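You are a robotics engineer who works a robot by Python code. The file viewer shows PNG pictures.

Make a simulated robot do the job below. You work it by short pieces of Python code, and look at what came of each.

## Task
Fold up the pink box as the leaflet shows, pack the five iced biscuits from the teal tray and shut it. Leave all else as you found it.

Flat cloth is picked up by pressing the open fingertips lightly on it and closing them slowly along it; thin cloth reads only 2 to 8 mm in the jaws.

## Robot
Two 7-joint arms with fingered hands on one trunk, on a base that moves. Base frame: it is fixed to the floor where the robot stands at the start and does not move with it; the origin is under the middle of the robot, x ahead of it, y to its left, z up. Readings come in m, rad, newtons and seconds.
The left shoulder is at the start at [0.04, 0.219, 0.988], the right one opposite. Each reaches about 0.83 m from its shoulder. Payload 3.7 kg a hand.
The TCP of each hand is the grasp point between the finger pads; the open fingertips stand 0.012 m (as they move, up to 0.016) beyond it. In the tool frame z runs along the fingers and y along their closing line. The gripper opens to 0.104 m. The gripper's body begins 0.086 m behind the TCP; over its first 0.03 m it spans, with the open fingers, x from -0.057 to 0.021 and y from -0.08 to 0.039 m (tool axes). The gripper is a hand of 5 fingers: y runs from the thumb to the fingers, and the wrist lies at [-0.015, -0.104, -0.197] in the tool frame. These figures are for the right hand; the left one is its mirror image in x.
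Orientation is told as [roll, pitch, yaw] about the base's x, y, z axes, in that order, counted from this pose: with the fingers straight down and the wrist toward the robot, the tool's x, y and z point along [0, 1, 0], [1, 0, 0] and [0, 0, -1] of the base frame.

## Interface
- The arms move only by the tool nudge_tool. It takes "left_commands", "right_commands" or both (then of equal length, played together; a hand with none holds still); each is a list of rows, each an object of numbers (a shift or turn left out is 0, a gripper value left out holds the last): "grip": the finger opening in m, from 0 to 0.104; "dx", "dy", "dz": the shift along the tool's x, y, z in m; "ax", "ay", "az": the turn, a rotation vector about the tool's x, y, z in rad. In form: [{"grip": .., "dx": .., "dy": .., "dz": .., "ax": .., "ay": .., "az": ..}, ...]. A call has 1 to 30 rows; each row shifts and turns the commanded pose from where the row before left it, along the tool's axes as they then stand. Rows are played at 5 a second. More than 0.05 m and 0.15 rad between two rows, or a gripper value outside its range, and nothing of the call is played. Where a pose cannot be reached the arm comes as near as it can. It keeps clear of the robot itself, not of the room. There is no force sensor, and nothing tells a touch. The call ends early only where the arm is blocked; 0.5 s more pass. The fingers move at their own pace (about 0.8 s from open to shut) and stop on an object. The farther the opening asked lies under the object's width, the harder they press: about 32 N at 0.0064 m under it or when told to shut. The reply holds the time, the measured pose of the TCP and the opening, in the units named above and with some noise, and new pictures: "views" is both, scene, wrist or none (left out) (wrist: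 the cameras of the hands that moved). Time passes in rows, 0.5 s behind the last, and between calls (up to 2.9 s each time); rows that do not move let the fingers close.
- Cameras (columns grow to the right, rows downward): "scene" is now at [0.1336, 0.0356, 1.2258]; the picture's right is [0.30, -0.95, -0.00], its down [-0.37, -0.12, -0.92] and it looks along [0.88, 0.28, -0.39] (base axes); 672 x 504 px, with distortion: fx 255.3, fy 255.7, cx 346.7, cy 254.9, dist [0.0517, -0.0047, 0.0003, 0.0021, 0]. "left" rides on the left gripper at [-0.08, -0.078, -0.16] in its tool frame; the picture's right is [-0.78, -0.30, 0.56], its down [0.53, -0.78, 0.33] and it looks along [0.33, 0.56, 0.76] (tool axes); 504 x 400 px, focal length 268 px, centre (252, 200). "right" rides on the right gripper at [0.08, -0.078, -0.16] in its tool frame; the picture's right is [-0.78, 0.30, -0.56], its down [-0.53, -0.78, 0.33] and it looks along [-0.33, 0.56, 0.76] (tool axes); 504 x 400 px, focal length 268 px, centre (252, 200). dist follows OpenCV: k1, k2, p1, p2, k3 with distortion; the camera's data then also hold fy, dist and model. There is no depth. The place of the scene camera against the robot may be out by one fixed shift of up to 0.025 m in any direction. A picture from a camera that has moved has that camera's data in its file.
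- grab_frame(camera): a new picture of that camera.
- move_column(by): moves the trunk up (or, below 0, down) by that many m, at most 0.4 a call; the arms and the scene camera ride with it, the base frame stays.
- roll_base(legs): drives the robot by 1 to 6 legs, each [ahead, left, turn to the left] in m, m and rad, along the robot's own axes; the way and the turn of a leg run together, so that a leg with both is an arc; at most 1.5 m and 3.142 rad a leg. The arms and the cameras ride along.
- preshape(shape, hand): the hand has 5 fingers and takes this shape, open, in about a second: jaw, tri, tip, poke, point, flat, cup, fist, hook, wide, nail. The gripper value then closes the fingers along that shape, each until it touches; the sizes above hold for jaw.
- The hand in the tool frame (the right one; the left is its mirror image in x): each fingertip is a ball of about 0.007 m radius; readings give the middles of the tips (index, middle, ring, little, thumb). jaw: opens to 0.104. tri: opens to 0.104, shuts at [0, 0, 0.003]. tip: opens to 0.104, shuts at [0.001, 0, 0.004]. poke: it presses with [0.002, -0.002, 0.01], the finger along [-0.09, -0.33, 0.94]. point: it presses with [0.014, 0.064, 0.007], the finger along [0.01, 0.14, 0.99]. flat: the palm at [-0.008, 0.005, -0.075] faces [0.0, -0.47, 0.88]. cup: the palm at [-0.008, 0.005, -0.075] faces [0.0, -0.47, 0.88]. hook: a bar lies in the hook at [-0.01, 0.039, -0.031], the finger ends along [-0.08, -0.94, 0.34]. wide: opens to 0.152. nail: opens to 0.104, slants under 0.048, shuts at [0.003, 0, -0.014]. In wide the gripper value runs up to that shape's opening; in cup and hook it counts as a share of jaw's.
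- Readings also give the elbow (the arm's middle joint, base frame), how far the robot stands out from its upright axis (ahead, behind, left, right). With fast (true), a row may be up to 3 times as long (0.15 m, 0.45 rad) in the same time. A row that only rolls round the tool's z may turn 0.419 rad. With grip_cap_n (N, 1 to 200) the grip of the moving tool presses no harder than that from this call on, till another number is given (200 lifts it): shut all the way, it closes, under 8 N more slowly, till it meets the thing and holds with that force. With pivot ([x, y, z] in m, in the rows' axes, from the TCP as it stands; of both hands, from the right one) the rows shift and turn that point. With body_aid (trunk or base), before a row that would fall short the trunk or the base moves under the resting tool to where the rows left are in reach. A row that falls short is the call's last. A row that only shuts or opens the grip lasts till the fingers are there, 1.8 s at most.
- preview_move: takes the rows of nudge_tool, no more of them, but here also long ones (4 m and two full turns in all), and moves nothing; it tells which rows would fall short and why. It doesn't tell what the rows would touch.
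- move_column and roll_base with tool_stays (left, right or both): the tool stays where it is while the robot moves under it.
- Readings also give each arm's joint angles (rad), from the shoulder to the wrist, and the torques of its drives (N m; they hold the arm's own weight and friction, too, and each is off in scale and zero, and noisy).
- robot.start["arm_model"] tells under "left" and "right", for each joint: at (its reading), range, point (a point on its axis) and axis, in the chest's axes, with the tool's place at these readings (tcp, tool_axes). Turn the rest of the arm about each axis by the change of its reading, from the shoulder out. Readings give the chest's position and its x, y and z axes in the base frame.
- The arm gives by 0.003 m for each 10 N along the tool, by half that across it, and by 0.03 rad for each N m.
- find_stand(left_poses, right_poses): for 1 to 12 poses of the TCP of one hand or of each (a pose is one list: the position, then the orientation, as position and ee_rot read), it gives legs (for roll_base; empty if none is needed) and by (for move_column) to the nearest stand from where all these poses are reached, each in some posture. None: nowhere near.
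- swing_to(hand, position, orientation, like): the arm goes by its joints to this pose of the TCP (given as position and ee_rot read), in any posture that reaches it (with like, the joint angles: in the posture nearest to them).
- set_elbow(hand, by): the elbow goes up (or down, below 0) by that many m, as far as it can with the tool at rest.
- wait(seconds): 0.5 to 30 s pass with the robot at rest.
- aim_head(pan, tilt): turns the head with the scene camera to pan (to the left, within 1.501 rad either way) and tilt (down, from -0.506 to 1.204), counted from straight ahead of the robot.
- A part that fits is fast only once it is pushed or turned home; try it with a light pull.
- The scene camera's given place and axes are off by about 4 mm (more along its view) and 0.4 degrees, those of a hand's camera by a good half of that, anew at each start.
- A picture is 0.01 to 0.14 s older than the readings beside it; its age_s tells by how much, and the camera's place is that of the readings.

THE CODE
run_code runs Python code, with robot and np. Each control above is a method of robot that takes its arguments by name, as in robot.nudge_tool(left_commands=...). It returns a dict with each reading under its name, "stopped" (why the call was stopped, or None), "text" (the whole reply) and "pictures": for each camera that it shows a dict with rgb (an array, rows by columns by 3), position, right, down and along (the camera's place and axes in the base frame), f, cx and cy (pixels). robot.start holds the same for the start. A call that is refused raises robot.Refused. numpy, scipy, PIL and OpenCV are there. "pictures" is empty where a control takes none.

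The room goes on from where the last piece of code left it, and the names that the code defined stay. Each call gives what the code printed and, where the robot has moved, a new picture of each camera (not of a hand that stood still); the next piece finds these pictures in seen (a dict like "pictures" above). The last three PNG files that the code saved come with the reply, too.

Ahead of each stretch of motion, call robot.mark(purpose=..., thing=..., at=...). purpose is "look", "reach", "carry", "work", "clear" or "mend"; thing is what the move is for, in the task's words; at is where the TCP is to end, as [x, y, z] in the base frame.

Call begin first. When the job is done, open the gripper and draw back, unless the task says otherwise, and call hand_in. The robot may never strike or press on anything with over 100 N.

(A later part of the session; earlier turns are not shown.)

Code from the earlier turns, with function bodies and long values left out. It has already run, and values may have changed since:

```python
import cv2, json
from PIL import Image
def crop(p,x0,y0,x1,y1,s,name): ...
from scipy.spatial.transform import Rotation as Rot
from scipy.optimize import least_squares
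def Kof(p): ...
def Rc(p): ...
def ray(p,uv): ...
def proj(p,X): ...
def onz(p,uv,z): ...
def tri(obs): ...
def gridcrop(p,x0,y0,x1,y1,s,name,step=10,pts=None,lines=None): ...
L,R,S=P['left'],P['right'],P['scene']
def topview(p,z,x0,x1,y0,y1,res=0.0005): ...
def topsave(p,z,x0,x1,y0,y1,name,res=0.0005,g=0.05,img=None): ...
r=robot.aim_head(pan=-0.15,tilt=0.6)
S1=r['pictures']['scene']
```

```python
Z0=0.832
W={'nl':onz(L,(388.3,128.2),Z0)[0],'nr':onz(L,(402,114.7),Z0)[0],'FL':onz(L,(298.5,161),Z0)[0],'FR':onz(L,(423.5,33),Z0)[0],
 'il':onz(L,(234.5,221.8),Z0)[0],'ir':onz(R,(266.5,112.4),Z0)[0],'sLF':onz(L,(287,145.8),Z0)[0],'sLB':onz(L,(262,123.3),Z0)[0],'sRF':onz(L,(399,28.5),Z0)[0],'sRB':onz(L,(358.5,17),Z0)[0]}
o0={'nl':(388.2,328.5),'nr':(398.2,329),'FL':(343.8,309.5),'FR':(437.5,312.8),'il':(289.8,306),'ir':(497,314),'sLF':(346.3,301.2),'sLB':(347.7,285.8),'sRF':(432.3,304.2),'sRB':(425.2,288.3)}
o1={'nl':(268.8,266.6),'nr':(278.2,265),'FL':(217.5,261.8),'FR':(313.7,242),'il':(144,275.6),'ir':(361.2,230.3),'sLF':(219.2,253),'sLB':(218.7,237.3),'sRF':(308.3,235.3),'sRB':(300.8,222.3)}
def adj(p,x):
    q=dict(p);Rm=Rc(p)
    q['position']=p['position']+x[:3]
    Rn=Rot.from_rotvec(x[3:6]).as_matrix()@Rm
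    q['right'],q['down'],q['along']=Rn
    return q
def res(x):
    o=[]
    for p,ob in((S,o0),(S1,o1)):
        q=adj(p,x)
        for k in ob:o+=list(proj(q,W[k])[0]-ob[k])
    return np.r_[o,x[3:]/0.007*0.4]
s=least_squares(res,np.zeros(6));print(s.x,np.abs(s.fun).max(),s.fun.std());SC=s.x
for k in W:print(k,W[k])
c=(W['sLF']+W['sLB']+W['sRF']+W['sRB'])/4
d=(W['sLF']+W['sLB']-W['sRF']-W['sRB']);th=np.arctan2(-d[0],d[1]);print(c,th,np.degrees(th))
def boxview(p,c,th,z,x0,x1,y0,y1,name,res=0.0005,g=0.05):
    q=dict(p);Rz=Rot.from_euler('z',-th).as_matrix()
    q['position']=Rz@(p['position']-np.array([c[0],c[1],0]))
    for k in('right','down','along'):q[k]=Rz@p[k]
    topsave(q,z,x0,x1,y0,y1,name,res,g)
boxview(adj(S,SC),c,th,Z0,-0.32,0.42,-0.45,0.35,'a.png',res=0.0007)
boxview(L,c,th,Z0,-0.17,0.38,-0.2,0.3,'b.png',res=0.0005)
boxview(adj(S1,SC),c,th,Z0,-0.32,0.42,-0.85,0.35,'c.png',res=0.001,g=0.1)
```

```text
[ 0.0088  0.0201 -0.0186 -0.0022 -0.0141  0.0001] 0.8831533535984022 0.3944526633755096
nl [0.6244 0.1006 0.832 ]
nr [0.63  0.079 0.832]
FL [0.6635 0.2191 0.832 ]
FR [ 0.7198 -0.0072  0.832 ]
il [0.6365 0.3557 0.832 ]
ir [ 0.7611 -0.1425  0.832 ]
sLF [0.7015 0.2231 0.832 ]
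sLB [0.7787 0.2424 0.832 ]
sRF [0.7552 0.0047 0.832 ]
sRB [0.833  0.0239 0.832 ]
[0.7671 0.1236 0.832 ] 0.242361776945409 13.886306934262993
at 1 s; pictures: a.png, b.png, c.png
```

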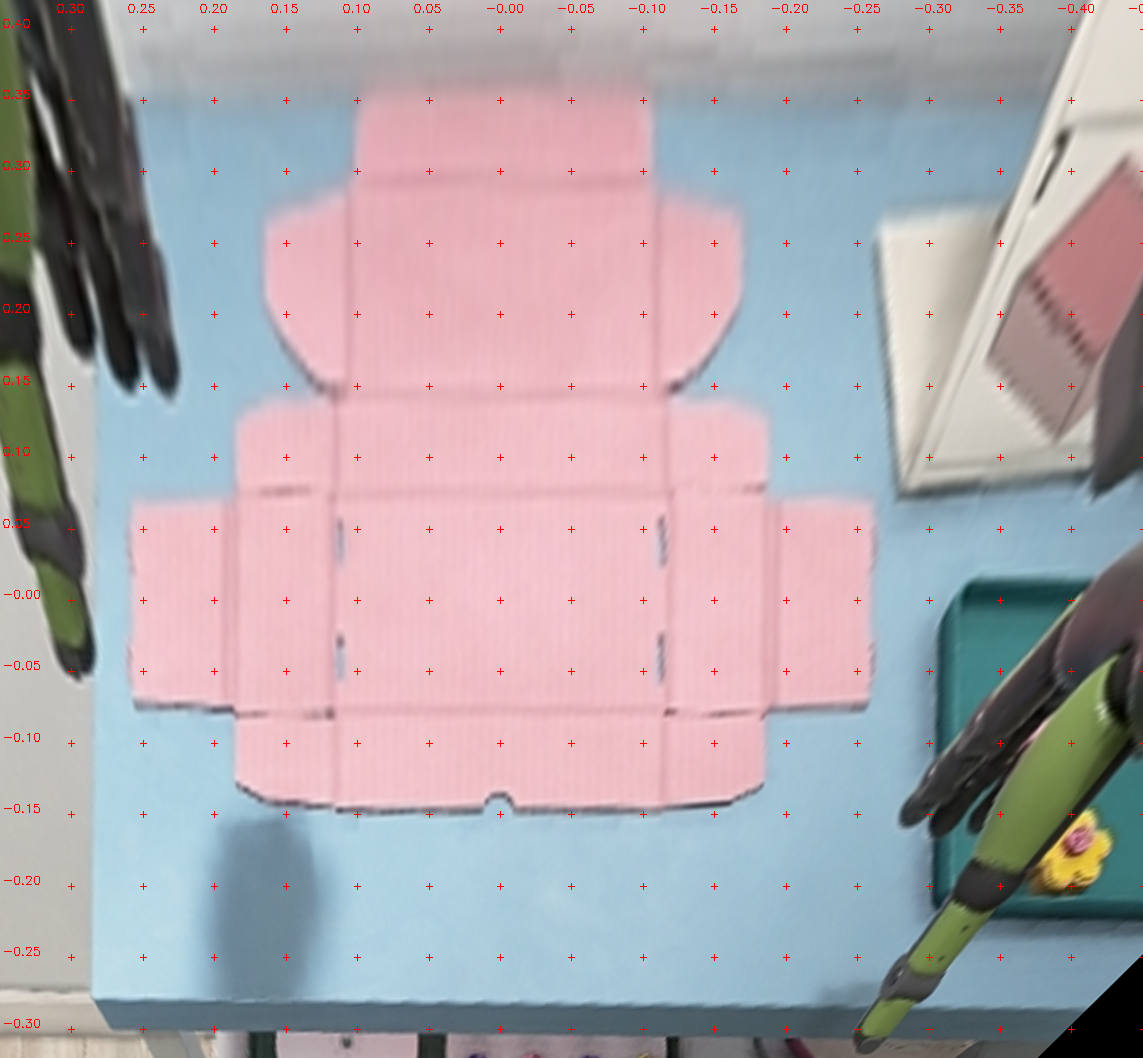

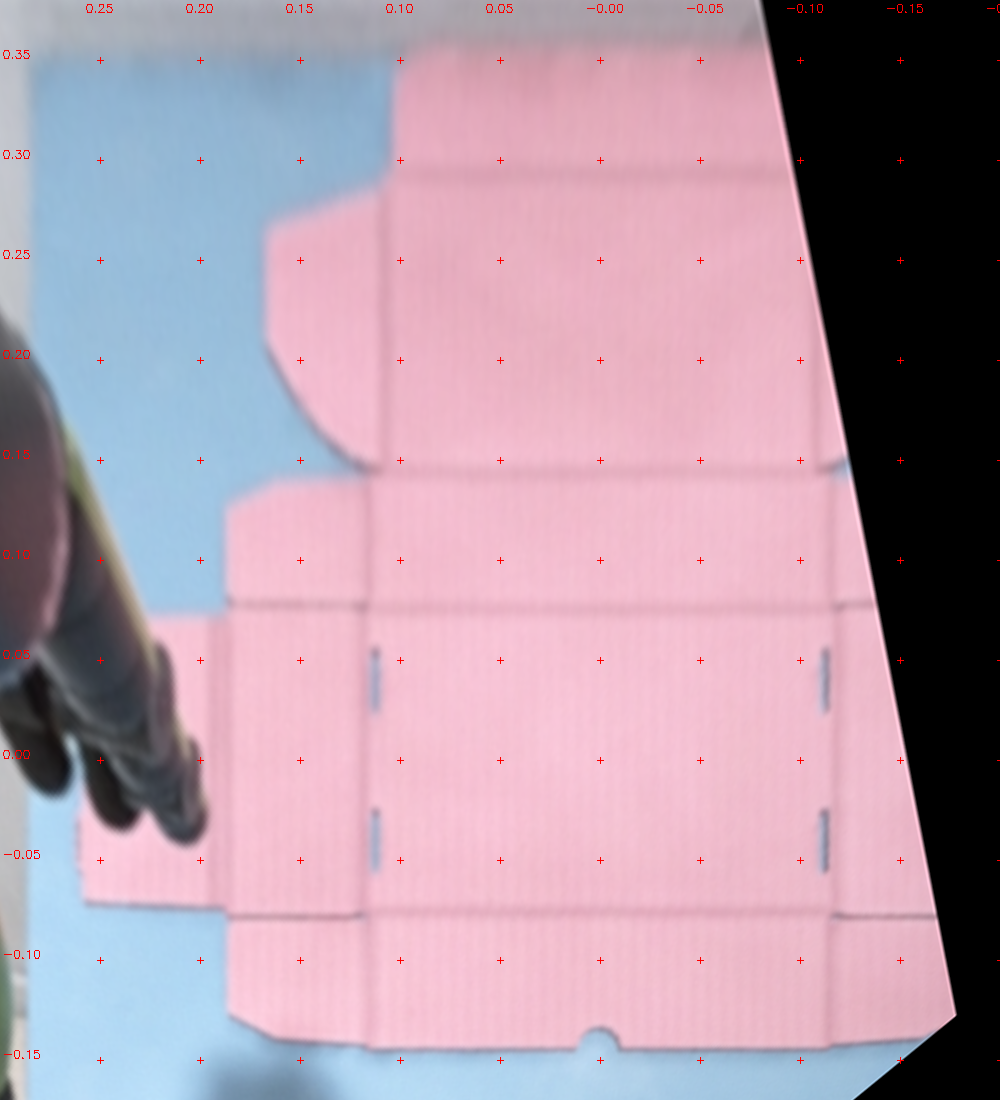

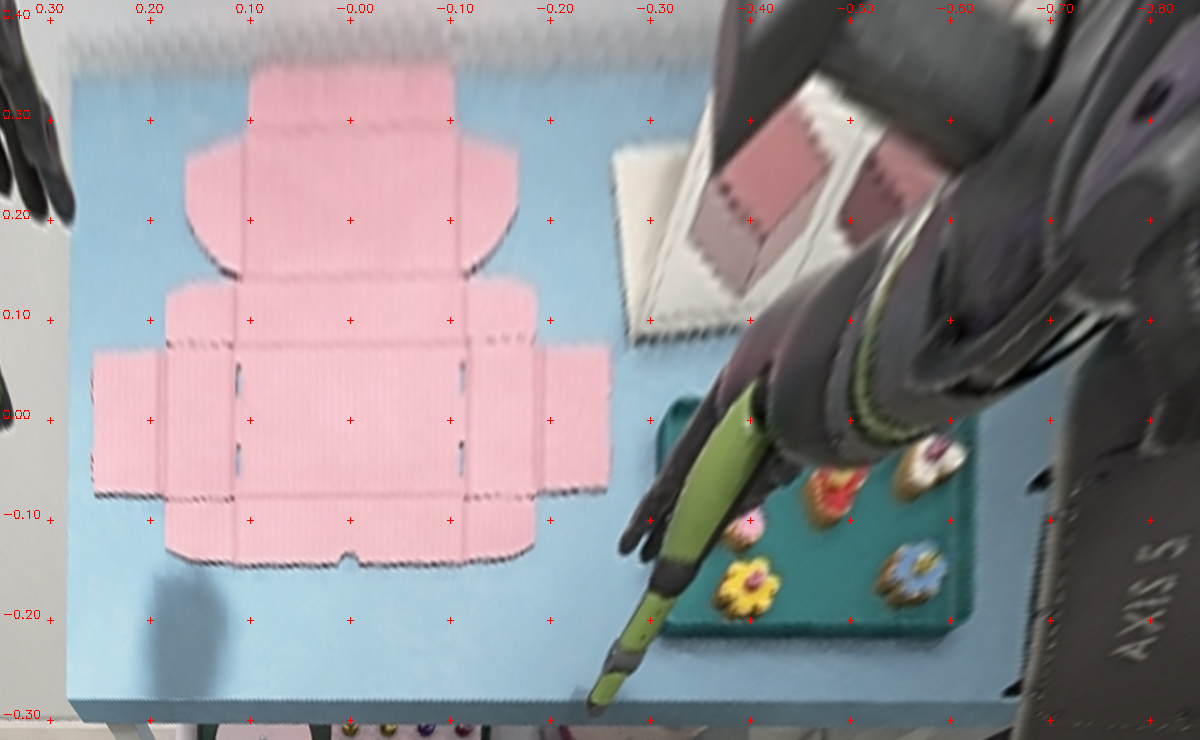

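```python
for z in (0.0,0.15,0.3): print(z,onz(R,[(5,375),(25,395),(0,399)],z))
gridcrop(R,0,300,160,400,5,'a.png')
print(robot.start['text'][-600:])
for n in ['nudge_tool','preview_move','swing_to','roll_base','move_column','preshape','grab_frame','mark','find_stand']:
    f=getattr(robot,n);print(n,getattr(f,'__doc__',None))
```

```text
0.0 [[ 0.2481 -0.033   0.    ]
 [ 0.2196 -0.1053  0.    ]
 [ 0.1987 -0.0575  0.    ]]
0.15 [[ 0.2708 -0.0364  0.15  ]
 [ 0.2462 -0.0989  0.15  ]
 [ 0.2282 -0.0576  0.15  ]]
0.3 [[ 0.2936 -0.0399  0.3   ]
 [ 0.2729 -0.0924  0.3   ]
 [ 0.2578 -0.0577  0.3   ]]
s: [[0.0062, 0.0582, 0.003], [-0.0108, 0.0586, 0.0046], [-0.0279, 0.0587, 0.0005], [-0.0427, 0.0564, -0.0193], [0.0005, -0.059, 0.0021]]
right_joint angles: [1.555, 0.661, -1.052, 1.943, -2.028, 1.808, -2.053]
right_joint torques: [15.16, -0.1, 8.22, -0.16, -0.69, -0.26, -0.31]
right_elbow: [0.2989, -0.3977, 0.9919]
trunk travel left (down, up): [-0.225, 0.246]
robot x, y, heading: [-0.0001, -0.0002, -0.005]
stands out: [0.57, 0.427, 0.503, 0.474]
chest position: [0.0021, 0.0004, 0.987]
chest axes: [[1.0, 0.0, -0.0017], [0.0, 1.0, -0.0004], [0.0017, 0.0004, 1.0]]
head pan, tilt: [0.305, 0.394]
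nudge_tool None
preview_move None
swing_to None
roll_base None
move_column None
preshape None
grab_frame None
mark None
find_stand None
at 1 s; pictures: a.png
```

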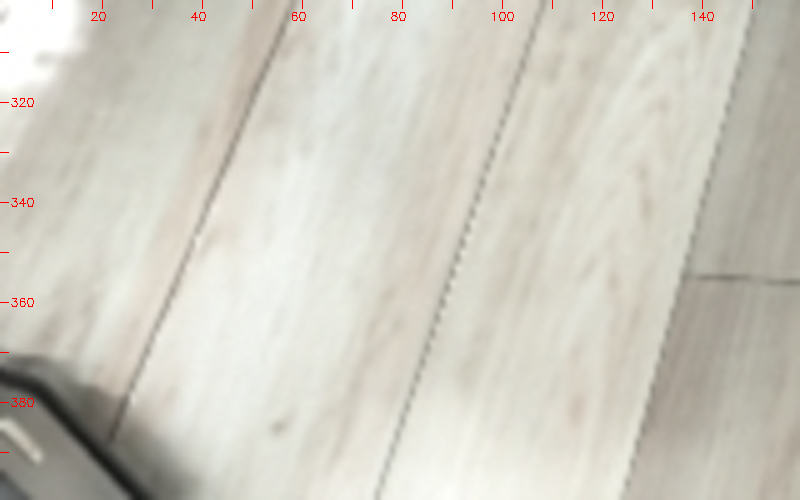

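```python
AM=robot.start['arm_model']
R0=np.array([[0,1,0],[1,0,0],[0,0,-1.]]).T
def RPY(r,p,y): return Rot.from_euler('xyz',[r,p,y]).as_matrix()@R0
def toRPY(Rm): return Rot.from_matrix(Rm@R0.T).as_euler('xyz')
def rod(a,t):
    K=np.array([[0,-a[2],a[1]],[a[2],0,-a[0]],[-a[1],a[0],0]]);return np.eye(3)+np.sin(t)*K+(1-np.cos(t))*K@K
ARM={}
for h in AM:
    m=AM[h];ax=np.array(m['axis']);ax/=np.linalg.norm(ax,axis=1,keepdims=True)
    ARM[h]=dict(at=np.array(m['at']),pt=np.array(m['point']),ax=ax,lo=np.array(m['range'])[:,0],hi=np.array(m['range'])[:,1],tcp=np.array(m['tcp']),Rt=Rot.from_matrix(np.array(m['tool_axes']).T).as_matrix())
def fk(h,q):
    m=ARM[h];Rm=np.eye(3);t=np.zeros(3);pts=[];axs=[]
    for i in range(7):
        pts.append(Rm@m['pt'][i]+t);axs.append(Rm@m['ax'][i])
        Ri=rod(m['ax'][i],q[i]-m['at'][i]);t=Rm@(m['pt'][i]-Ri@m['pt'][i])+t;Rm=Rm@Ri
    return Rm@m['tcp']+t,Rm@m['Rt'],np.array(pts),np.array(axs)
def jac(h,q):
    p,Rm,pts,axs=fk(h,q);return np.r_[np.cross(axs,p-pts).T,axs.T]
def ik(h,p,Rm,q0,it=60,w=0.03):
    m=ARM[h];q=np.array(q0,float);mid=(m['lo']+m['hi'])/2;hw=(m['hi']-m['lo'])/2
    for i in range(it):
        pp,RR,pts,axs=fk(h,q);J=np.r_[np.cross(axs,pp-pts).T,0.3*axs.T]
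        e=np.r_[p-pp,0.3*Rot.from_matrix(Rm@RR.T).as_rotvec()]
        Jp=J.T@np.linalg.inv(J@J.T+1e-4*np.eye(6))
        g=-((q-mid)/hw)**7*w*5
        dq=Jp@e+(np.eye(7)-Jp@J)@g*(i<it-8)
        n=np.abs(dq).max()
        if n>0.25:dq*=0.25/n
        q=np.clip(q+dq,m['lo'],m['hi'])
    pp,RR,pts,axs=fk(h,q)
    return q,np.linalg.norm(p-pp),np.linalg.norm(Rot.from_matrix(Rm@RR.T).as_rotvec()),np.minimum(q-m['lo'],m['hi']-q).min(),pts[3]
q0=ARM['right']['at']
for cz in (1.0,1.08,1.15,1.22):
    print('chest',cz)
    for name,p,rp in [('front',(0.30,-0.03,0.84),(0,0,0.3)),('front',(0.40,-0.03,0.89),(0,0,0.3)),('drag',(0.63,-0.05,0.843),(0,0,0.7)),('hold',(0.46,-0.05,0.843),(0,0,1.2)),('side',(0.46,-0.25,0.843),(0,0,1.57)),('side up',(0.46,-0.1,0.96),(0,0,1.57)),('dust',(0.66,-0.16,0.843),(0,0,1.0)),('lid up',(0.5,-0.1,1.0),(0,0,1.0)),('bisc',(0.5,-0.5,0.85),(0,0,0))]:
        q,ep,er,mg,el=ik('right',np.array(p)-[0,0,cz],RPY(*rp),q0)
        print('  ',name,np.round(q,2),round(ep,3),round(er,3),round(mg,2),np.round(el+[0,0,cz],2))
```

```text
chest 1.0
   front [ 1.95  0.45 -1.71  2.51 -1.98  1.46 -1.29] 0.006 0.016 0.0 [ 0.31 -0.34  1.11]
   front [ 1.88  0.55 -1.57  2.19 -1.89  1.42 -1.75] 0.0 0.0 0.32 [ 0.31 -0.37  1.09]
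   drag [ 1.63  0.39 -1.54  1.17 -1.61  1.   -3.  ] 0.002 0.039 0.0 [ 0.34 -0.32  1.02]
   hold [ 1.44  0.67 -1.28  1.82 -1.57  1.16 -3.  ] 0.008 0.212 0.0 [ 0.3  -0.4   0.97]
   side [ 1.02  0.71 -0.47  1.5  -1.52  1.86 -3.  ] 0.041 1.06 0.0 [ 0.26 -0.42  0.89]
   side up [ 1.34  0.42 -0.6   1.52 -1.51  1.86 -3.  ] 0.025 0.637 0.0 [ 0.33 -0.34  0.95]
   dust [ 1.51  0.32 -1.06  0.59 -1.56  1.32 -3.  ] 0.036 0.933 0.0 [ 0.35 -0.3   0.99]
   lid up [ 1.63  0.6  -1.    1.56 -1.51  1.54 -3.  ] 0.006 0.148 0.0 [ 0.31 -0.38  1.03]
   bisc [ 1.31  1.41 -1.12  1.54 -1.7   1.13 -3.  ] 0.0 0.009 0.0 [ 0.11 -0.53  0.99]
chest 1.08
   front [ 1.7   0.4  -1.89  2.51 -2.35  1.52 -1.22] 0.004 0.012 0.0 [ 0.34 -0.33  1.11]
   front [ 1.67  0.55 -1.65  2.24 -2.16  1.4  -1.67] 0.0 0.0 0.27 [ 0.32 -0.37  1.11]
   drag [ 1.54  0.39 -1.66  1.17 -1.63  0.83 -3.  ] 0.001 0.025 0.0 [ 0.34 -0.32  1.07]
   hold [ 1.5   0.7  -1.62  1.82 -1.58  0.86 -3.  ] 0.009 0.233 0.0 [ 0.29 -0.41  1.06]
   side [ 0.9   0.75 -0.58  1.47 -1.53  1.67 -3.  ] 0.046 1.194 0.0 [ 0.24 -0.43  0.95]
   side up [ 1.19  0.51 -0.71  1.61 -1.53  1.7  -3.  ] 0.028 0.713 0.0 [ 0.31 -0.36  0.99]
   dust [ 1.38  0.31 -1.07  0.57 -1.56  1.21 -3.  ] 0.039 1.016 0.0 [ 0.34 -0.3   1.03]
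   lid up [ 1.53  0.7  -1.13  1.69 -1.55  1.34 -3.  ] 0.006 0.146 0.0 [ 0.29 -0.41  1.08]
   bisc [ 1.16  1.42 -1.2   1.55 -1.72  0.89 -2.99] 0.0 0.0 0.01 [ 0.1  -0.53  1.06]
chest 1.15
   front [ 1.47  0.4  -2.01  2.44 -2.63  1.53 -1.24] 0.0 0.0 0.07 [ 0.33 -0.33  1.11]
   front [ 1.49  0.54 -1.73  2.21 -2.39  1.36 -1.64] 0.0 0.0 0.3 [ 0.32 -0.37  1.13]
   drag [ 1.46  0.35 -1.76  1.1  -1.63  0.68 -3.  ] 0.002 0.044 0.0 [ 0.34 -0.31  1.11]
   hold [ 1.55  0.64 -1.91  1.77 -1.59  0.59 -3.  ] 0.009 0.24 0.0 [ 0.3  -0.39  1.14]
   side [ 0.84  0.76 -0.69  1.39 -1.54  1.52 -3.  ] 0.051 1.325 0.0 [ 0.23 -0.43  1.  ]
   side up [ 1.1   0.58 -0.83  1.64 -1.55  1.53 -3.  ] 0.031 0.8 0.0 [ 0.29 -0.38  1.04]
   dust [ 1.33  0.18 -1.03  0.26 -1.53  1.12 -3.  ] 0.047 1.262 0.0 [ 0.35 -0.26  1.09]
   lid up [ 1.5   0.76 -1.32  1.75 -1.58  1.13 -3.  ] 0.006 0.155 0.0 [ 0.28 -0.42  1.14]
   bisc [ 1.1   1.38 -1.35  1.49 -1.75  0.69 -2.97] 0.0 0.0 0.03 [ 0.11 -0.53  1.12]
chest 1.22
   front [ 1.32  0.39 -2.14  2.3  -2.85  1.46 -1.22] 0.0 0.0 0.01 [ 0.33 -0.32  1.14]
   front [ 1.34  0.53 -1.82  2.13 -2.6   1.3  -1.62] 0.0 0.0 0.26 [ 0.31 -0.36  1.15]
   drag [ 1.34  0.29 -1.8   0.96 -1.6   0.56 -3.  ] 0.005 0.129 0.0 [ 0.34 -0.29  1.15]
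   hold [ 1.53  0.54 -2.12  1.66 -1.59  0.36 -3.  ] 0.01 0.253 0.0 [ 0.32 -0.37  1.2 ]
   side [ 0.8   0.71 -0.78  1.22 -1.54  1.4  -3.  ] 0.057 1.48 0.0 [ 0.23 -0.41  1.06]
   side up [ 1.04  0.62 -0.98  1.6  -1.56  1.36 -3.  ] 0.035 0.898 0.0 [ 0.28 -0.39  1.1 ]
   dust [ 1.24  0.14 -0.99  0.15 -1.49  1.02 -3.  ] 0.05 1.41 0.0 [ 0.34 -0.25  1.13]
   lid up [ 1.53  0.78 -1.59  1.76 -1.6   0.88 -3.  ] 0.006 0.16 0.0 [ 0.28 -0.43  1.21]
   bisc [ 1.1   1.3  -1.54  1.39 -1.74  0.49 -2.96] 0.0 0.0 0.04 [ 0.13 -0.52  1.17]
at 1 s; pictures: none, as the robot has not moved
```

```python
qA=np.array([1.5,0.66,-1.05,1.9,1.11,-1.8,1.09])
for cz in (1.08,1.15,1.22):
    print('chest',cz)
    for name,p,rp in [('front',(0.30,-0.03,0.84),(0,0,0.3)),('front',(0.40,-0.03,0.89),(0,0,0.3)),('drag',(0.63,-0.05,0.843),(0,0,0.7)),('hold',(0.46,-0.05,0.843),(0,0,1.2)),('side',(0.46,-0.25,0.843),(0,0,1.57)),('side up',(0.46,-0.1,0.96),(0,0,1.57)),('side in',(0.46,-0.1,0.86),(0,0,1.57)),('dust',(0.66,-0.16,0.843),(0,0,0.7)),('dust',(0.60,-0.16,0.843),(0,0,1.2)),('lid up',(0.5,-0.1,1.0),(0,0,1.0)),('bisc',(0.5,-0.5,0.85),(0,0,0))]:
        q,ep,er,mg,el=ik('right',np.array(p)-[0,0,cz],RPY(*rp),qA)
        print('  ',name,np.round(q,2),round(ep,3),round(er,3),round(mg,2),np.round(el+[0,0,cz],2))
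```

```text
chest 1.08
   front [ 1.58  0.43 -1.79  2.51  0.77 -1.6   1.83] 0.004 0.012 0.0 [ 0.33 -0.34  1.08]
   front [ 1.57  0.55 -1.55  2.24  0.95 -1.48  1.41] 0.0 0.0 0.27 [ 0.32 -0.37  1.08]
   drag [ 1.29  0.35 -1.19  1.17  1.19 -1.07  0.05] 0.0 0.0 0.75 [ 0.33 -0.31  1.  ]
   hold [ 1.17  0.65 -1.19  1.82  1.38 -1.13 -0.13] 0.0 0.0 0.69 [ 0.28 -0.4   0.99]
   side [ 1.09  0.99 -1.01  1.58  1.88 -1.4  -1.08] 0.0 0.0 0.61 [ 0.21 -0.48  1.  ]
   side up [ 1.41  0.69 -1.09  1.65  1.85 -1.43 -0.61] 0.0 0.0 0.58 [ 0.29 -0.41  1.05]
   side in [ 1.19  0.71 -1.11  1.68  1.71 -1.3  -0.7 ] 0.0 0.0 0.71 [ 0.28 -0.41  1.  ]
   dust [ 1.29  0.47 -1.11  1.01  1.35 -1.08 -0.28] 0.0 0.0 0.88 [ 0.32 -0.35  1.01]
   dust [ 1.25  0.55 -1.07  1.1   1.62 -1.26 -0.79] 0.0 0.0 0.75 [ 0.31 -0.37  1.  ]
   lid up [ 1.51  0.69 -1.11  1.69  1.58 -1.36 -0.01] 0.0 0.0 0.65 [ 0.29 -0.41  1.08]
   bisc [ 1.01  1.41 -1.03  1.55  1.39 -0.92  0.15] 0.0 0.0 0.97 [ 0.1  -0.53  1.05]
chest 1.15
   front [ 1.15  0.49 -1.73  2.44  0.41 -1.67  1.61] 0.0 0.0 0.07 [ 0.3  -0.35  1.03]
   front [ 1.3   0.55 -1.54  2.21  0.69 -1.48  1.37] 0.0 0.0 0.3 [ 0.31 -0.37  1.08]
   drag [ 1.19  0.33 -1.23  1.1   1.15 -0.94  0.01] 0.0 0.0 0.73 [ 0.33 -0.3   1.04]
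   hold [ 1.06  0.65 -1.25  1.77  1.29 -1.01 -0.19] 0.0 0.0 0.75 [ 0.27 -0.4   1.03]
   side [ 0.96  0.96 -1.03  1.52  1.83 -1.3  -1.19] 0.0 0.0 0.71 [ 0.2  -0.47  1.05]
   side up [ 1.25  0.71 -1.1   1.68  1.75 -1.34 -0.67] 0.0 0.0 0.67 [ 0.28 -0.41  1.08]
   side in [ 1.07  0.7  -1.15  1.64  1.64 -1.2  -0.8 ] 0.0 0.0 0.81 [ 0.27 -0.41  1.04]
   dust [ 1.19  0.45 -1.13  0.93  1.35 -0.96 -0.35] 0.0 0.0 0.85 [ 0.31 -0.34  1.05]
   dust [ 1.14  0.52 -1.08  1.03  1.61 -1.16 -0.89] 0.0 0.0 0.85 [ 0.3  -0.36  1.04]
   lid up [ 1.34  0.72 -1.11  1.75  1.47 -1.26 -0.02] 0.0 0.0 0.75 [ 0.28 -0.41  1.1 ]
   bisc [ 0.9   1.37 -1.1   1.49  1.36 -0.73  0.16] 0.0 0.0 1.02 [ 0.11 -0.53  1.11]
chest 1.22
   front [ 0.79  0.54 -1.62  2.3   0.13 -1.57  1.39] 0.0 0.0 0.21 [ 0.24 -0.37  1.02]
   front [ 1.05  0.55 -1.51  2.13  0.46 -1.43  1.28] 0.0 0.0 0.38 [ 0.28 -0.37  1.08]
   drag [ 1.1   0.28 -1.27  0.96  1.16 -0.8  -0.07] 0.0 0.0 0.68 [ 0.32 -0.29  1.09]
   hold [ 0.97  0.62 -1.32  1.66  1.24 -0.86 -0.27] 0.0 0.0 0.85 [ 0.26 -0.39  1.07]
   side [ 0.86  0.9  -1.07  1.41  1.8  -1.2  -1.31] 0.0 0.0 0.81 [ 0.2  -0.46  1.09]
   side up [ 1.12  0.7  -1.13  1.66  1.67 -1.24 -0.75] 0.0 0.0 0.77 [ 0.27 -0.41  1.12]
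   side in [ 0.97  0.67 -1.2   1.54  1.61 -1.09 -0.91] 0.0 0.0 0.92 [ 0.26 -0.4   1.08]
   dust [ 1.11  0.37 -1.15  0.77  1.39 -0.83 -0.49] 0.0 0.0 0.73 [ 0.31 -0.32  1.09]
   dust [ 1.05  0.46 -1.09  0.88  1.62 -1.06 -1.03] 0.0 0.0 0.85 [ 0.3  -0.34  1.08]
   lid up [ 1.2   0.73 -1.14  1.76  1.37 -1.14 -0.06] 0.0 0.0 0.75 [ 0.27 -0.42  1.14]
   bisc [ 0.82  1.29 -1.18  1.39  1.34 -0.57  0.15] 0.0 0.0 1.13 [ 0.12 -0.52  1.15]
at 1 s; pictures: none, as the robot has not moved
```

```python
ST={}
def upd(r):
    ST.update({k:v for k,v in r.items() if k not in('pictures','text')});return r
robot.mark(purpose='reach',thing='pink box',at=[0.49,-0.14,1.07])
r=upd(robot.move_column(by=0.14))
r=upd(robot.aim_head(pan=0.0,tilt=0.9))
S2=r['pictures']['scene']
print(r['text'])
```

```text
time_s: 4.9
left_position: [0.4942, 0.2505, 1.1378]
left_ee_rot: [0.0, -0.001, 0.0]
left_grip_width: 0.1034
left_shape: jaw
left_fingertips: [[-0.0056, 0.0583, 0.0026], [0.0114, 0.059, 0.0042], [0.0283, 0.0602, 0.0003], [0.0432, 0.0576, -0.0189], [0.0001, -0.0588, 0.0021]]
left_joint angles: [1.435, 0.737, -0.614, 1.82, 1.075, -2.012, 0.695]
left_joint torques: [12.83, 2.53, 4.53, -0.54, -0.52, 0.49, 0.39]
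left_elbow: [0.2833, 0.4225, 1.1131]
right_position: [0.4909, -0.1395, 1.0714]
right_ee_rot: [0.0, 0.002, 0.001]
right_grip_width: 0.1038
right_shape: jaw
right_fingertips: [[0.0062, 0.0582, 0.003], [-0.0108, 0.0586, 0.0046], [-0.0279, 0.0587, 0.0005], [-0.0427, 0.0564, -0.0193], [0.0005, -0.059, 0.0021]]
right_joint angles: [1.545, 0.66, -1.045, 1.946, -2.035, 1.812, -2.053]
right_joint torques: [15.08, -0.1, 8.33, -0.14, -0.73, -0.22, -0.33]
right_elbow: [0.2982, -0.4, 1.1308]
trunk travel left (down, up): [-0.365, 0.106]
robot x, y, heading: [-0.0001, -0.0002, -0.005]
stands out: [0.57, 0.364, 0.503, 0.474]
chest position: [0.0027, -0.0002, 1.1289]
chest axes: [[1.0, 0.0, -0.0023], [0.0, 1.0, -0.0004], [0.0023, 0.0004, 1.0]]
head pan, tilt: [0.0, 0.901]
at 5 s; pictures: scene, right, left
```

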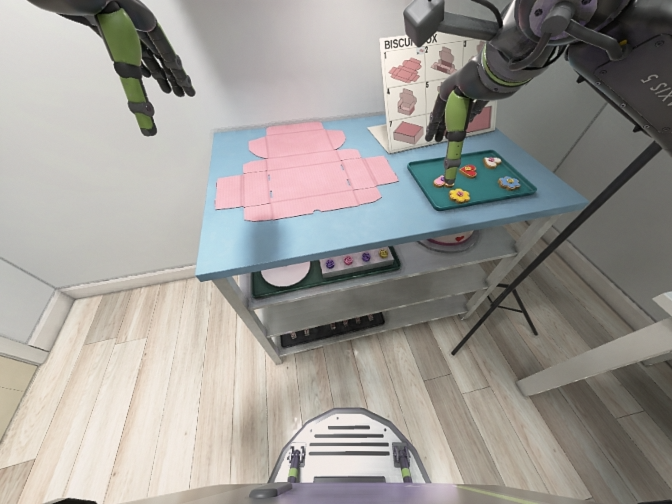

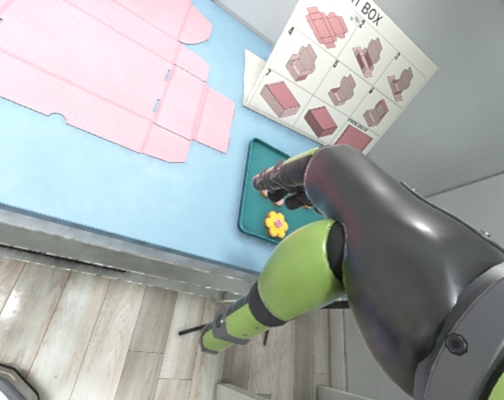

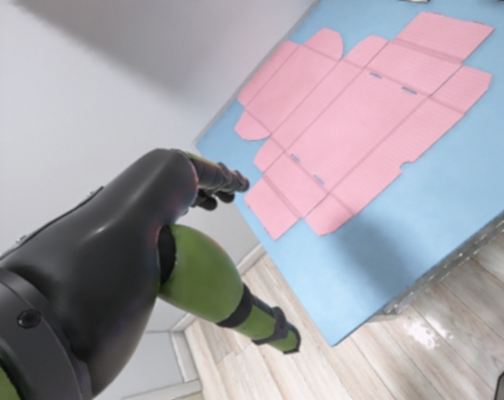

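```python
L2,R2=seen['left'],seen['right']
S2a=adj(S2,SC)
for z in (0,0.15,0.25): print(z,onz(S2a,[(335,408),(365,408),(303,422),(270,478),(428,478)],z))
print('tripod foot',onz(S2a,[(453,354),(280,364),(522,396)],0))
print(tri([(R2,(3,362)),(S2a,(365,408))]))
gridcrop(R2,240,0,440,160,6,'a.png')
src=np.float32([[245,103],[309,-16],[438,69],[372,158]]);dst=np.float32([[0,900],[0,0],[1100,0],[1100,900]])
Hm=cv2.getPerspectiveTransform(src,dst)
Image.fromarray(cv2.warpPerspective(R2['rgb'],Hm,(1100,900),flags=cv2.INTER_CUBIC)).save('b.png')
boxview(L2,c,th,Z0,-0.32,0.42,-0.35,0.35,'c.png',res=0.0007)
```

```text
0 [[ 0.3049  0.0557  0.    ]
 [ 0.3043 -0.0744  0.    ]
 [ 0.2569  0.189   0.    ]
 [ 0.0892  0.294   0.    ]
 [ 0.0856 -0.297   0.    ]]
0.15 [[ 0.2839  0.0517  0.15  ]
 [ 0.2834 -0.0634  0.15  ]
 [ 0.2414  0.1695  0.15  ]
 [ 0.0932  0.2623  0.15  ]
 [ 0.09   -0.2602  0.15  ]]
0.25 [[ 0.2699  0.0489  0.25  ]
 [ 0.2694 -0.056   0.25  ]
 [ 0.2312  0.1565  0.25  ]
 [ 0.0958  0.2412  0.25  ]
 [ 0.093  -0.2356  0.25  ]]
tripod foot [[ 0.5312 -0.5186  0.    ]
 [ 0.4857  0.3222  0.    ]
 [ 0.357  -0.7689  0.    ]]
(array([ 0.278 , -0.0353,  0.2526]), [array([6.1, 6.8]), array([-6., -3.])])
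at 5 s; pictures: a.png, b.png, c.png
```

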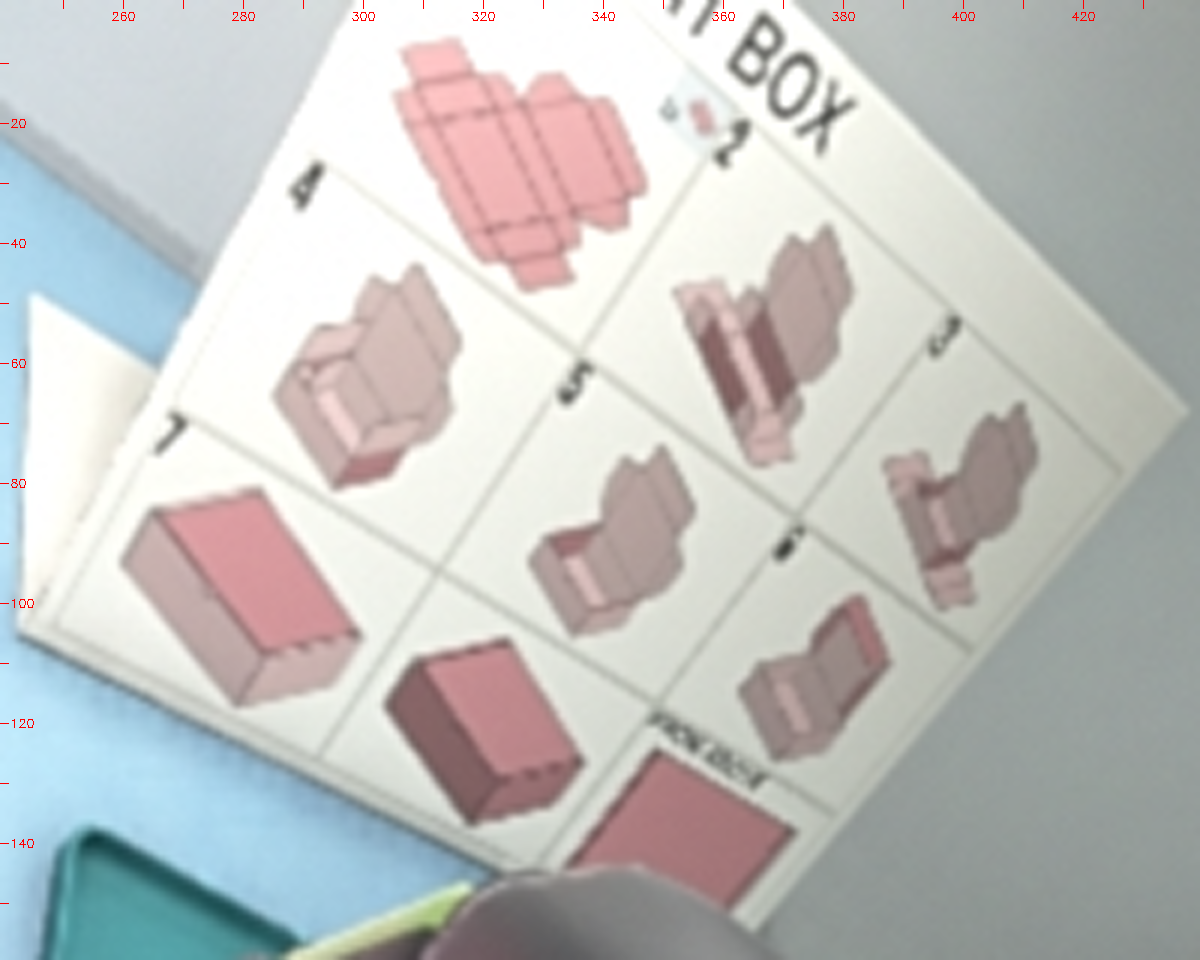

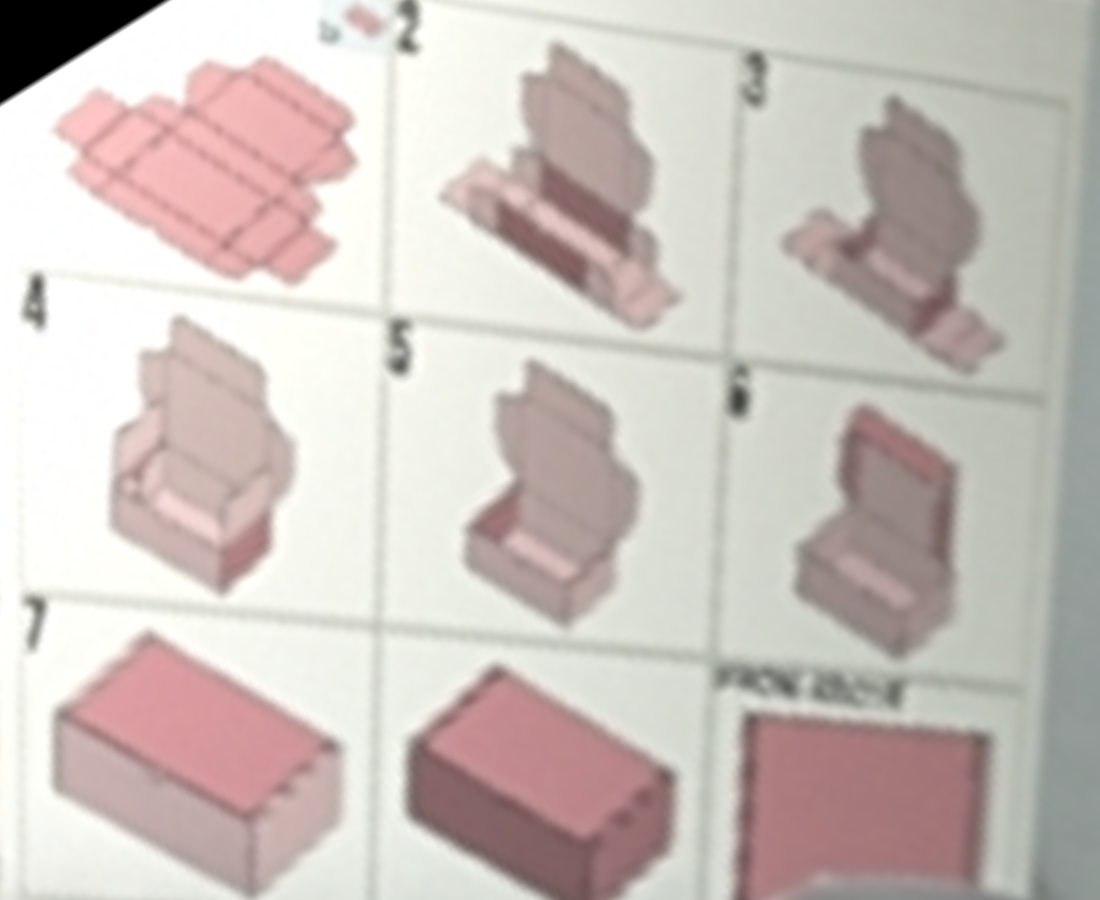

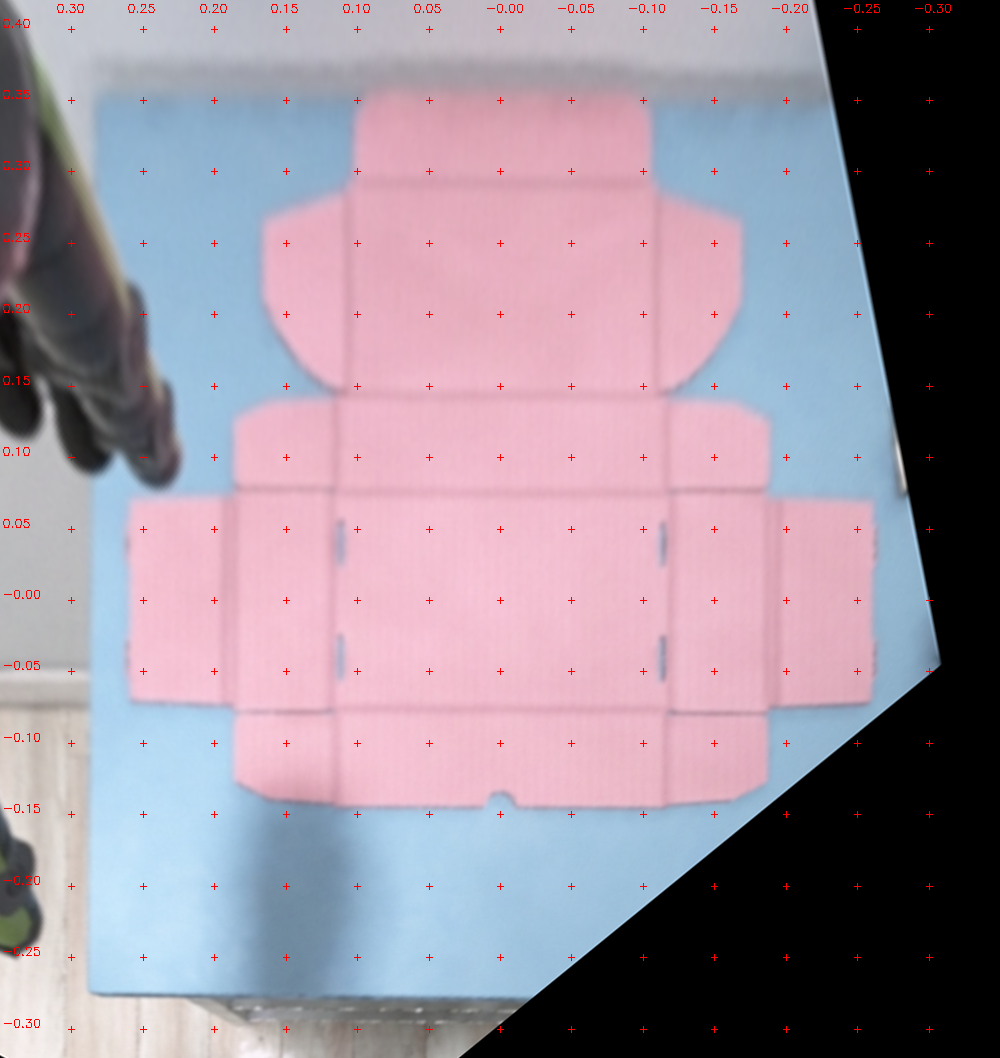

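```python
TH=th; C0=np.array([c[0],c[1],0.])
RT=Rot.from_euler('z',TH).as_matrix()
def T2W(p): return C0+np.array(p,float)@RT.T
def W2T(p): return (np.array(p,float)-C0)@RT
def leg_to(xT,yT,hT=0):
    x,y,h=ST['robot x, y, heading'];g=T2W([xT,yT,0]);d=Rot.from_euler('z',-h).apply([g[0]-x,g[1]-y,0])[:2];t=TH+hT-h
    V=np.eye(2) if abs(t)<1e-4 else np.array([[np.sin(t)/t,-(1-np.cos(t))/t],[(1-np.cos(t))/t,np.sin(t)/t]])
    a=np.linalg.solve(V,d);return [float(a[0]),float(a[1]),float(t)]
lg=leg_to(-0.64,0.15);print(lg)
robot.mark(purpose='reach',thing='pink box',at=[0.62,0.10,1.07])
r=upd(robot.roll_base(legs=[lg]));print(r['text'])
print(W2T([*ST['robot x, y, heading'][:2],0]),ST['robot x, y, heading'][2]-TH)
```

```text
[0.12315798763301111, 0.10220403324785975, 0.247361776945409]
time_s: 6.9
left_position: [0.525, 0.4807, 1.1378]
left_ee_rot: [-0.002, 0.002, 0.249]
left_grip_width: 0.1034
left_shape: jaw
left_fingertips: [[-0.0056, 0.0583, 0.0026], [0.0114, 0.059, 0.0042], [0.0283, 0.0602, 0.0003], [0.0432, 0.0576, -0.0189], [0.0001, -0.0588, 0.0021]]
left_joint angles: [1.435, 0.737, -0.613, 1.82, 1.075, -2.012, 0.695]
left_joint torques: [13.0, 2.85, 5.01, -0.47, -0.43, 0.37, 0.43]
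left_elbow: [0.2777, 0.5973, 1.1135]
right_position: [0.6172, 0.1027, 1.0724]
right_ee_rot: [-0.002, 0.002, 0.247]
right_grip_width: 0.1036
right_shape: jaw
right_fingertips: [[0.0062, 0.0582, 0.003], [-0.0108, 0.0586, 0.0046], [-0.0279, 0.0587, 0.0005], [-0.0427, 0.0564, -0.0193], [0.0005, -0.059, 0.0021]]
right_joint angles: [1.545, 0.66, -1.045, 1.946, -2.035, 1.813, -2.053]
right_joint torques: [15.28, 0.48, 8.32, 0.24, -0.62, -0.17, -0.27]
right_elbow: [0.4995, -0.1962, 1.1317]
trunk travel left (down, up): [-0.367, 0.105]
robot x, y, heading: [0.1081, 0.1182, 0.249]
stands out: [0.57, 0.364, 0.504, 0.473]
chest position: [0.1098, 0.1174, 1.1285]
chest axes: [[0.9694, 0.2455, -0.0025], [-0.2455, 0.9694, -0.0006], [0.0023, 0.0012, 1.0]]
head pan, tilt: [0.0, 0.901]
[-0.641  0.153  0.   ] 0.006638223054590997
at 7 s; pictures: scene, right, left
```

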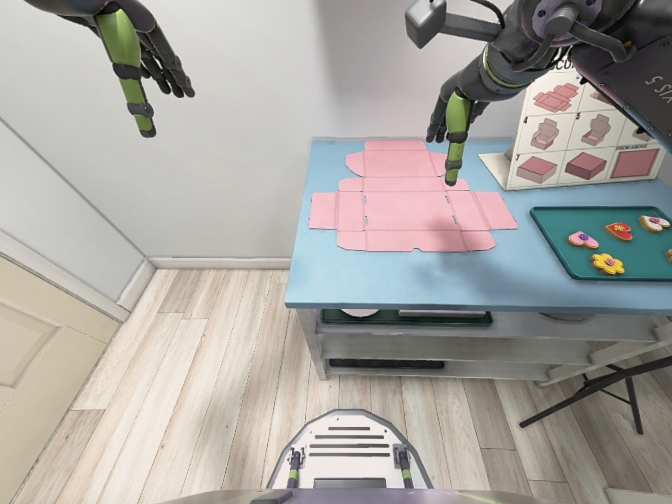

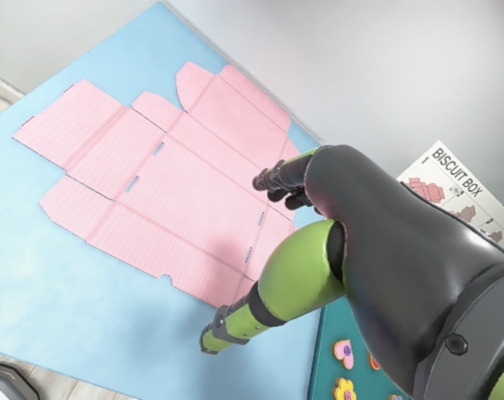

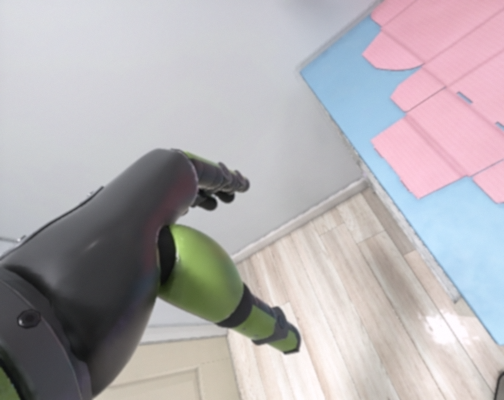

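```python
def camT(p,scene=None):
    q=dict(p)
    if scene is None: scene='dist' in p
    if scene:
        h=ST['robot x, y, heading'][2]+0.005
        x=SC.copy();x[:3]=Rot.from_euler('z',h).apply(SC[:3]);q=adj(q,x)
    q['position']=W2T(q['position'])
    for k in('right','down','along'):q[k]=np.array(q[k])@RT
    return q
def cams(src=None):
    src=src or seen
    return {k:camT(v) for k,v in src.items()}
def HT(Rm=np.eye(3),t=(0,0,0)):
    M=np.eye(4);M[:3,:3]=Rm;M[:3,3]=t;return M
def Rx(a):return Rot.from_euler('x',a,degrees=True).as_matrix()
def Ry(a):return Rot.from_euler('y',a,degrees=True).as_matrix()
def Rz(a):return Rot.from_euler('z',a,degrees=True).as_matrix()
def hinge(pt,Rm):
    pt=np.array(pt,float);return HT(Rm,pt-Rm@pt)
B0=dict(x=0,y=0,yaw=0,z=0.832,F=0,B=0,lid=0,tuck=0,dL=0,dR=0,eFL=0,eFR=0,eBL=0,eBR=0,sL=0,sR=0,r1L=0,r2L=0,r1R=0,r2R=0,pitch=0,roll=0)
def panels(b):
    M=HT(Rz(b['yaw'])@Ry(b['pitch'])@Rx(b['roll']),(b['x'],b['y'],b['z']));o={}
    def add(n,Mx,pts):
        p=np.array([[a,bb,0,1] for a,bb in pts]);o[n]=(p@Mx.T)[:,:3]
    add('base',M,[(-.076,-.118),(.076,-.118),(.076,.118),(-.076,.118)])
    MF=M@hinge((-.076,0,0),Ry(b['F']));MB=M@hinge((.076,0,0),Ry(-b['B']))
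    add('F',MF,[(-.076,-.115),(-.076,.115),(-.1435,.115),(-.1435,.011),(-.134,0),(-.1435,-.011),(-.1435,-.115)])
    add('B',MB,[(.076,-.115),(.076,.115),(.1445,.115),(.1445,-.115)])
    ML=MB@hinge((.1445,0,0),Ry(-b['lid']));MT=ML@hinge((.293,0,0),Ry(-b['tuck']))
    add('lid',ML,[(.1445,-.108),(.1445,.108),(.293,.108),(.293,-.108)])
    add('tuck',MT,[(.293,-.104),(.293,.104),(.356,.102),(.356,-.102)])
    for s,n in((1,'L'),(-1,'R')):
        for sx,m,Mw in((-1,'F',MF),(1,'B',MB)):
            add('e'+m+n,Mw@hinge((0,s*.115,0),Rx(s*b['e'+m+n])),[(sx*.078,s*.115),(sx*.078,s*.186),(sx*.128,s*.186),(sx*.139,s*.163),(sx*.142,s*.115)])
        add('d'+n,ML@hinge((0,s*.108,0),Rx(s*b['d'+n])),[(.146,s*.108),(.149,s*.122),(.163,s*.139),(.185,s*.155),(.208,s*.167),(.266,s*.167),(.286,s*.108)])
        M1=M@hinge((0,s*.118,0),Rx(s*b['s'+n]));M2=M1@hinge((0,s*.186,0),Rx(s*b['r1'+n]));M3=M2@hinge((0,s*.194,0),Rx(s*b['r2'+n]))
        add('s'+n,M1,[(-.0775,s*.118),(.0775,s*.118),(.0775,s*.186),(-.0775,s*.186)])
        add('r'+n,M2,[(-.074,s*.186),(.074,s*.186),(.074,s*.194),(-.074,s*.194)])
        add('i'+n,M3,[(-.074,s*.194),(.074,s*.194),(.071,s*.259),(-.071,s*.259)])
        for sx in(-1,1): add('slot%s%d'%(n,sx),M,[(sx*.024,s*.110),(sx*.056,s*.110),(sx*.056,s*.1145),(sx*.024,s*.1145)])
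    return o
def overlay(p,b,name,box=None,s=None,extra=None,only=None,step=10):
    o=panels(b);lines=[]
    for k,v in o.items():
        if only and k not in only: continue
        v=np.r_[v,v[:1]]
        if ((v-p['position'])@p['along']).min()<0.02: continue
        lines.append(proj(p,v))
    H,Wd=p['rgb'].shape[:2]
    if box is None:
        al=np.concatenate(lines);box=(int(max(0,al[:,0].min()-15)),int(max(0,al[:,1].min()-15)),int(min(Wd,al[:,0].max()+15)),int(min(H,al[:,1].max()+15)))
    if s is None:s=max(1,int(min(1300/(box[2]-box[0]),1000/(box[3]-box[1]))))
    gridcrop(p,*box,s,name,lines=lines,pts=None if extra is None else proj(p,extra),step=step)
K=cams();B=dict(B0)
overlay(K['right'],B,'a.png');overlay(K['scene'],B,'b.png')
K3=K
```

```text
at 7 s; pictures: a.png, b.png
```

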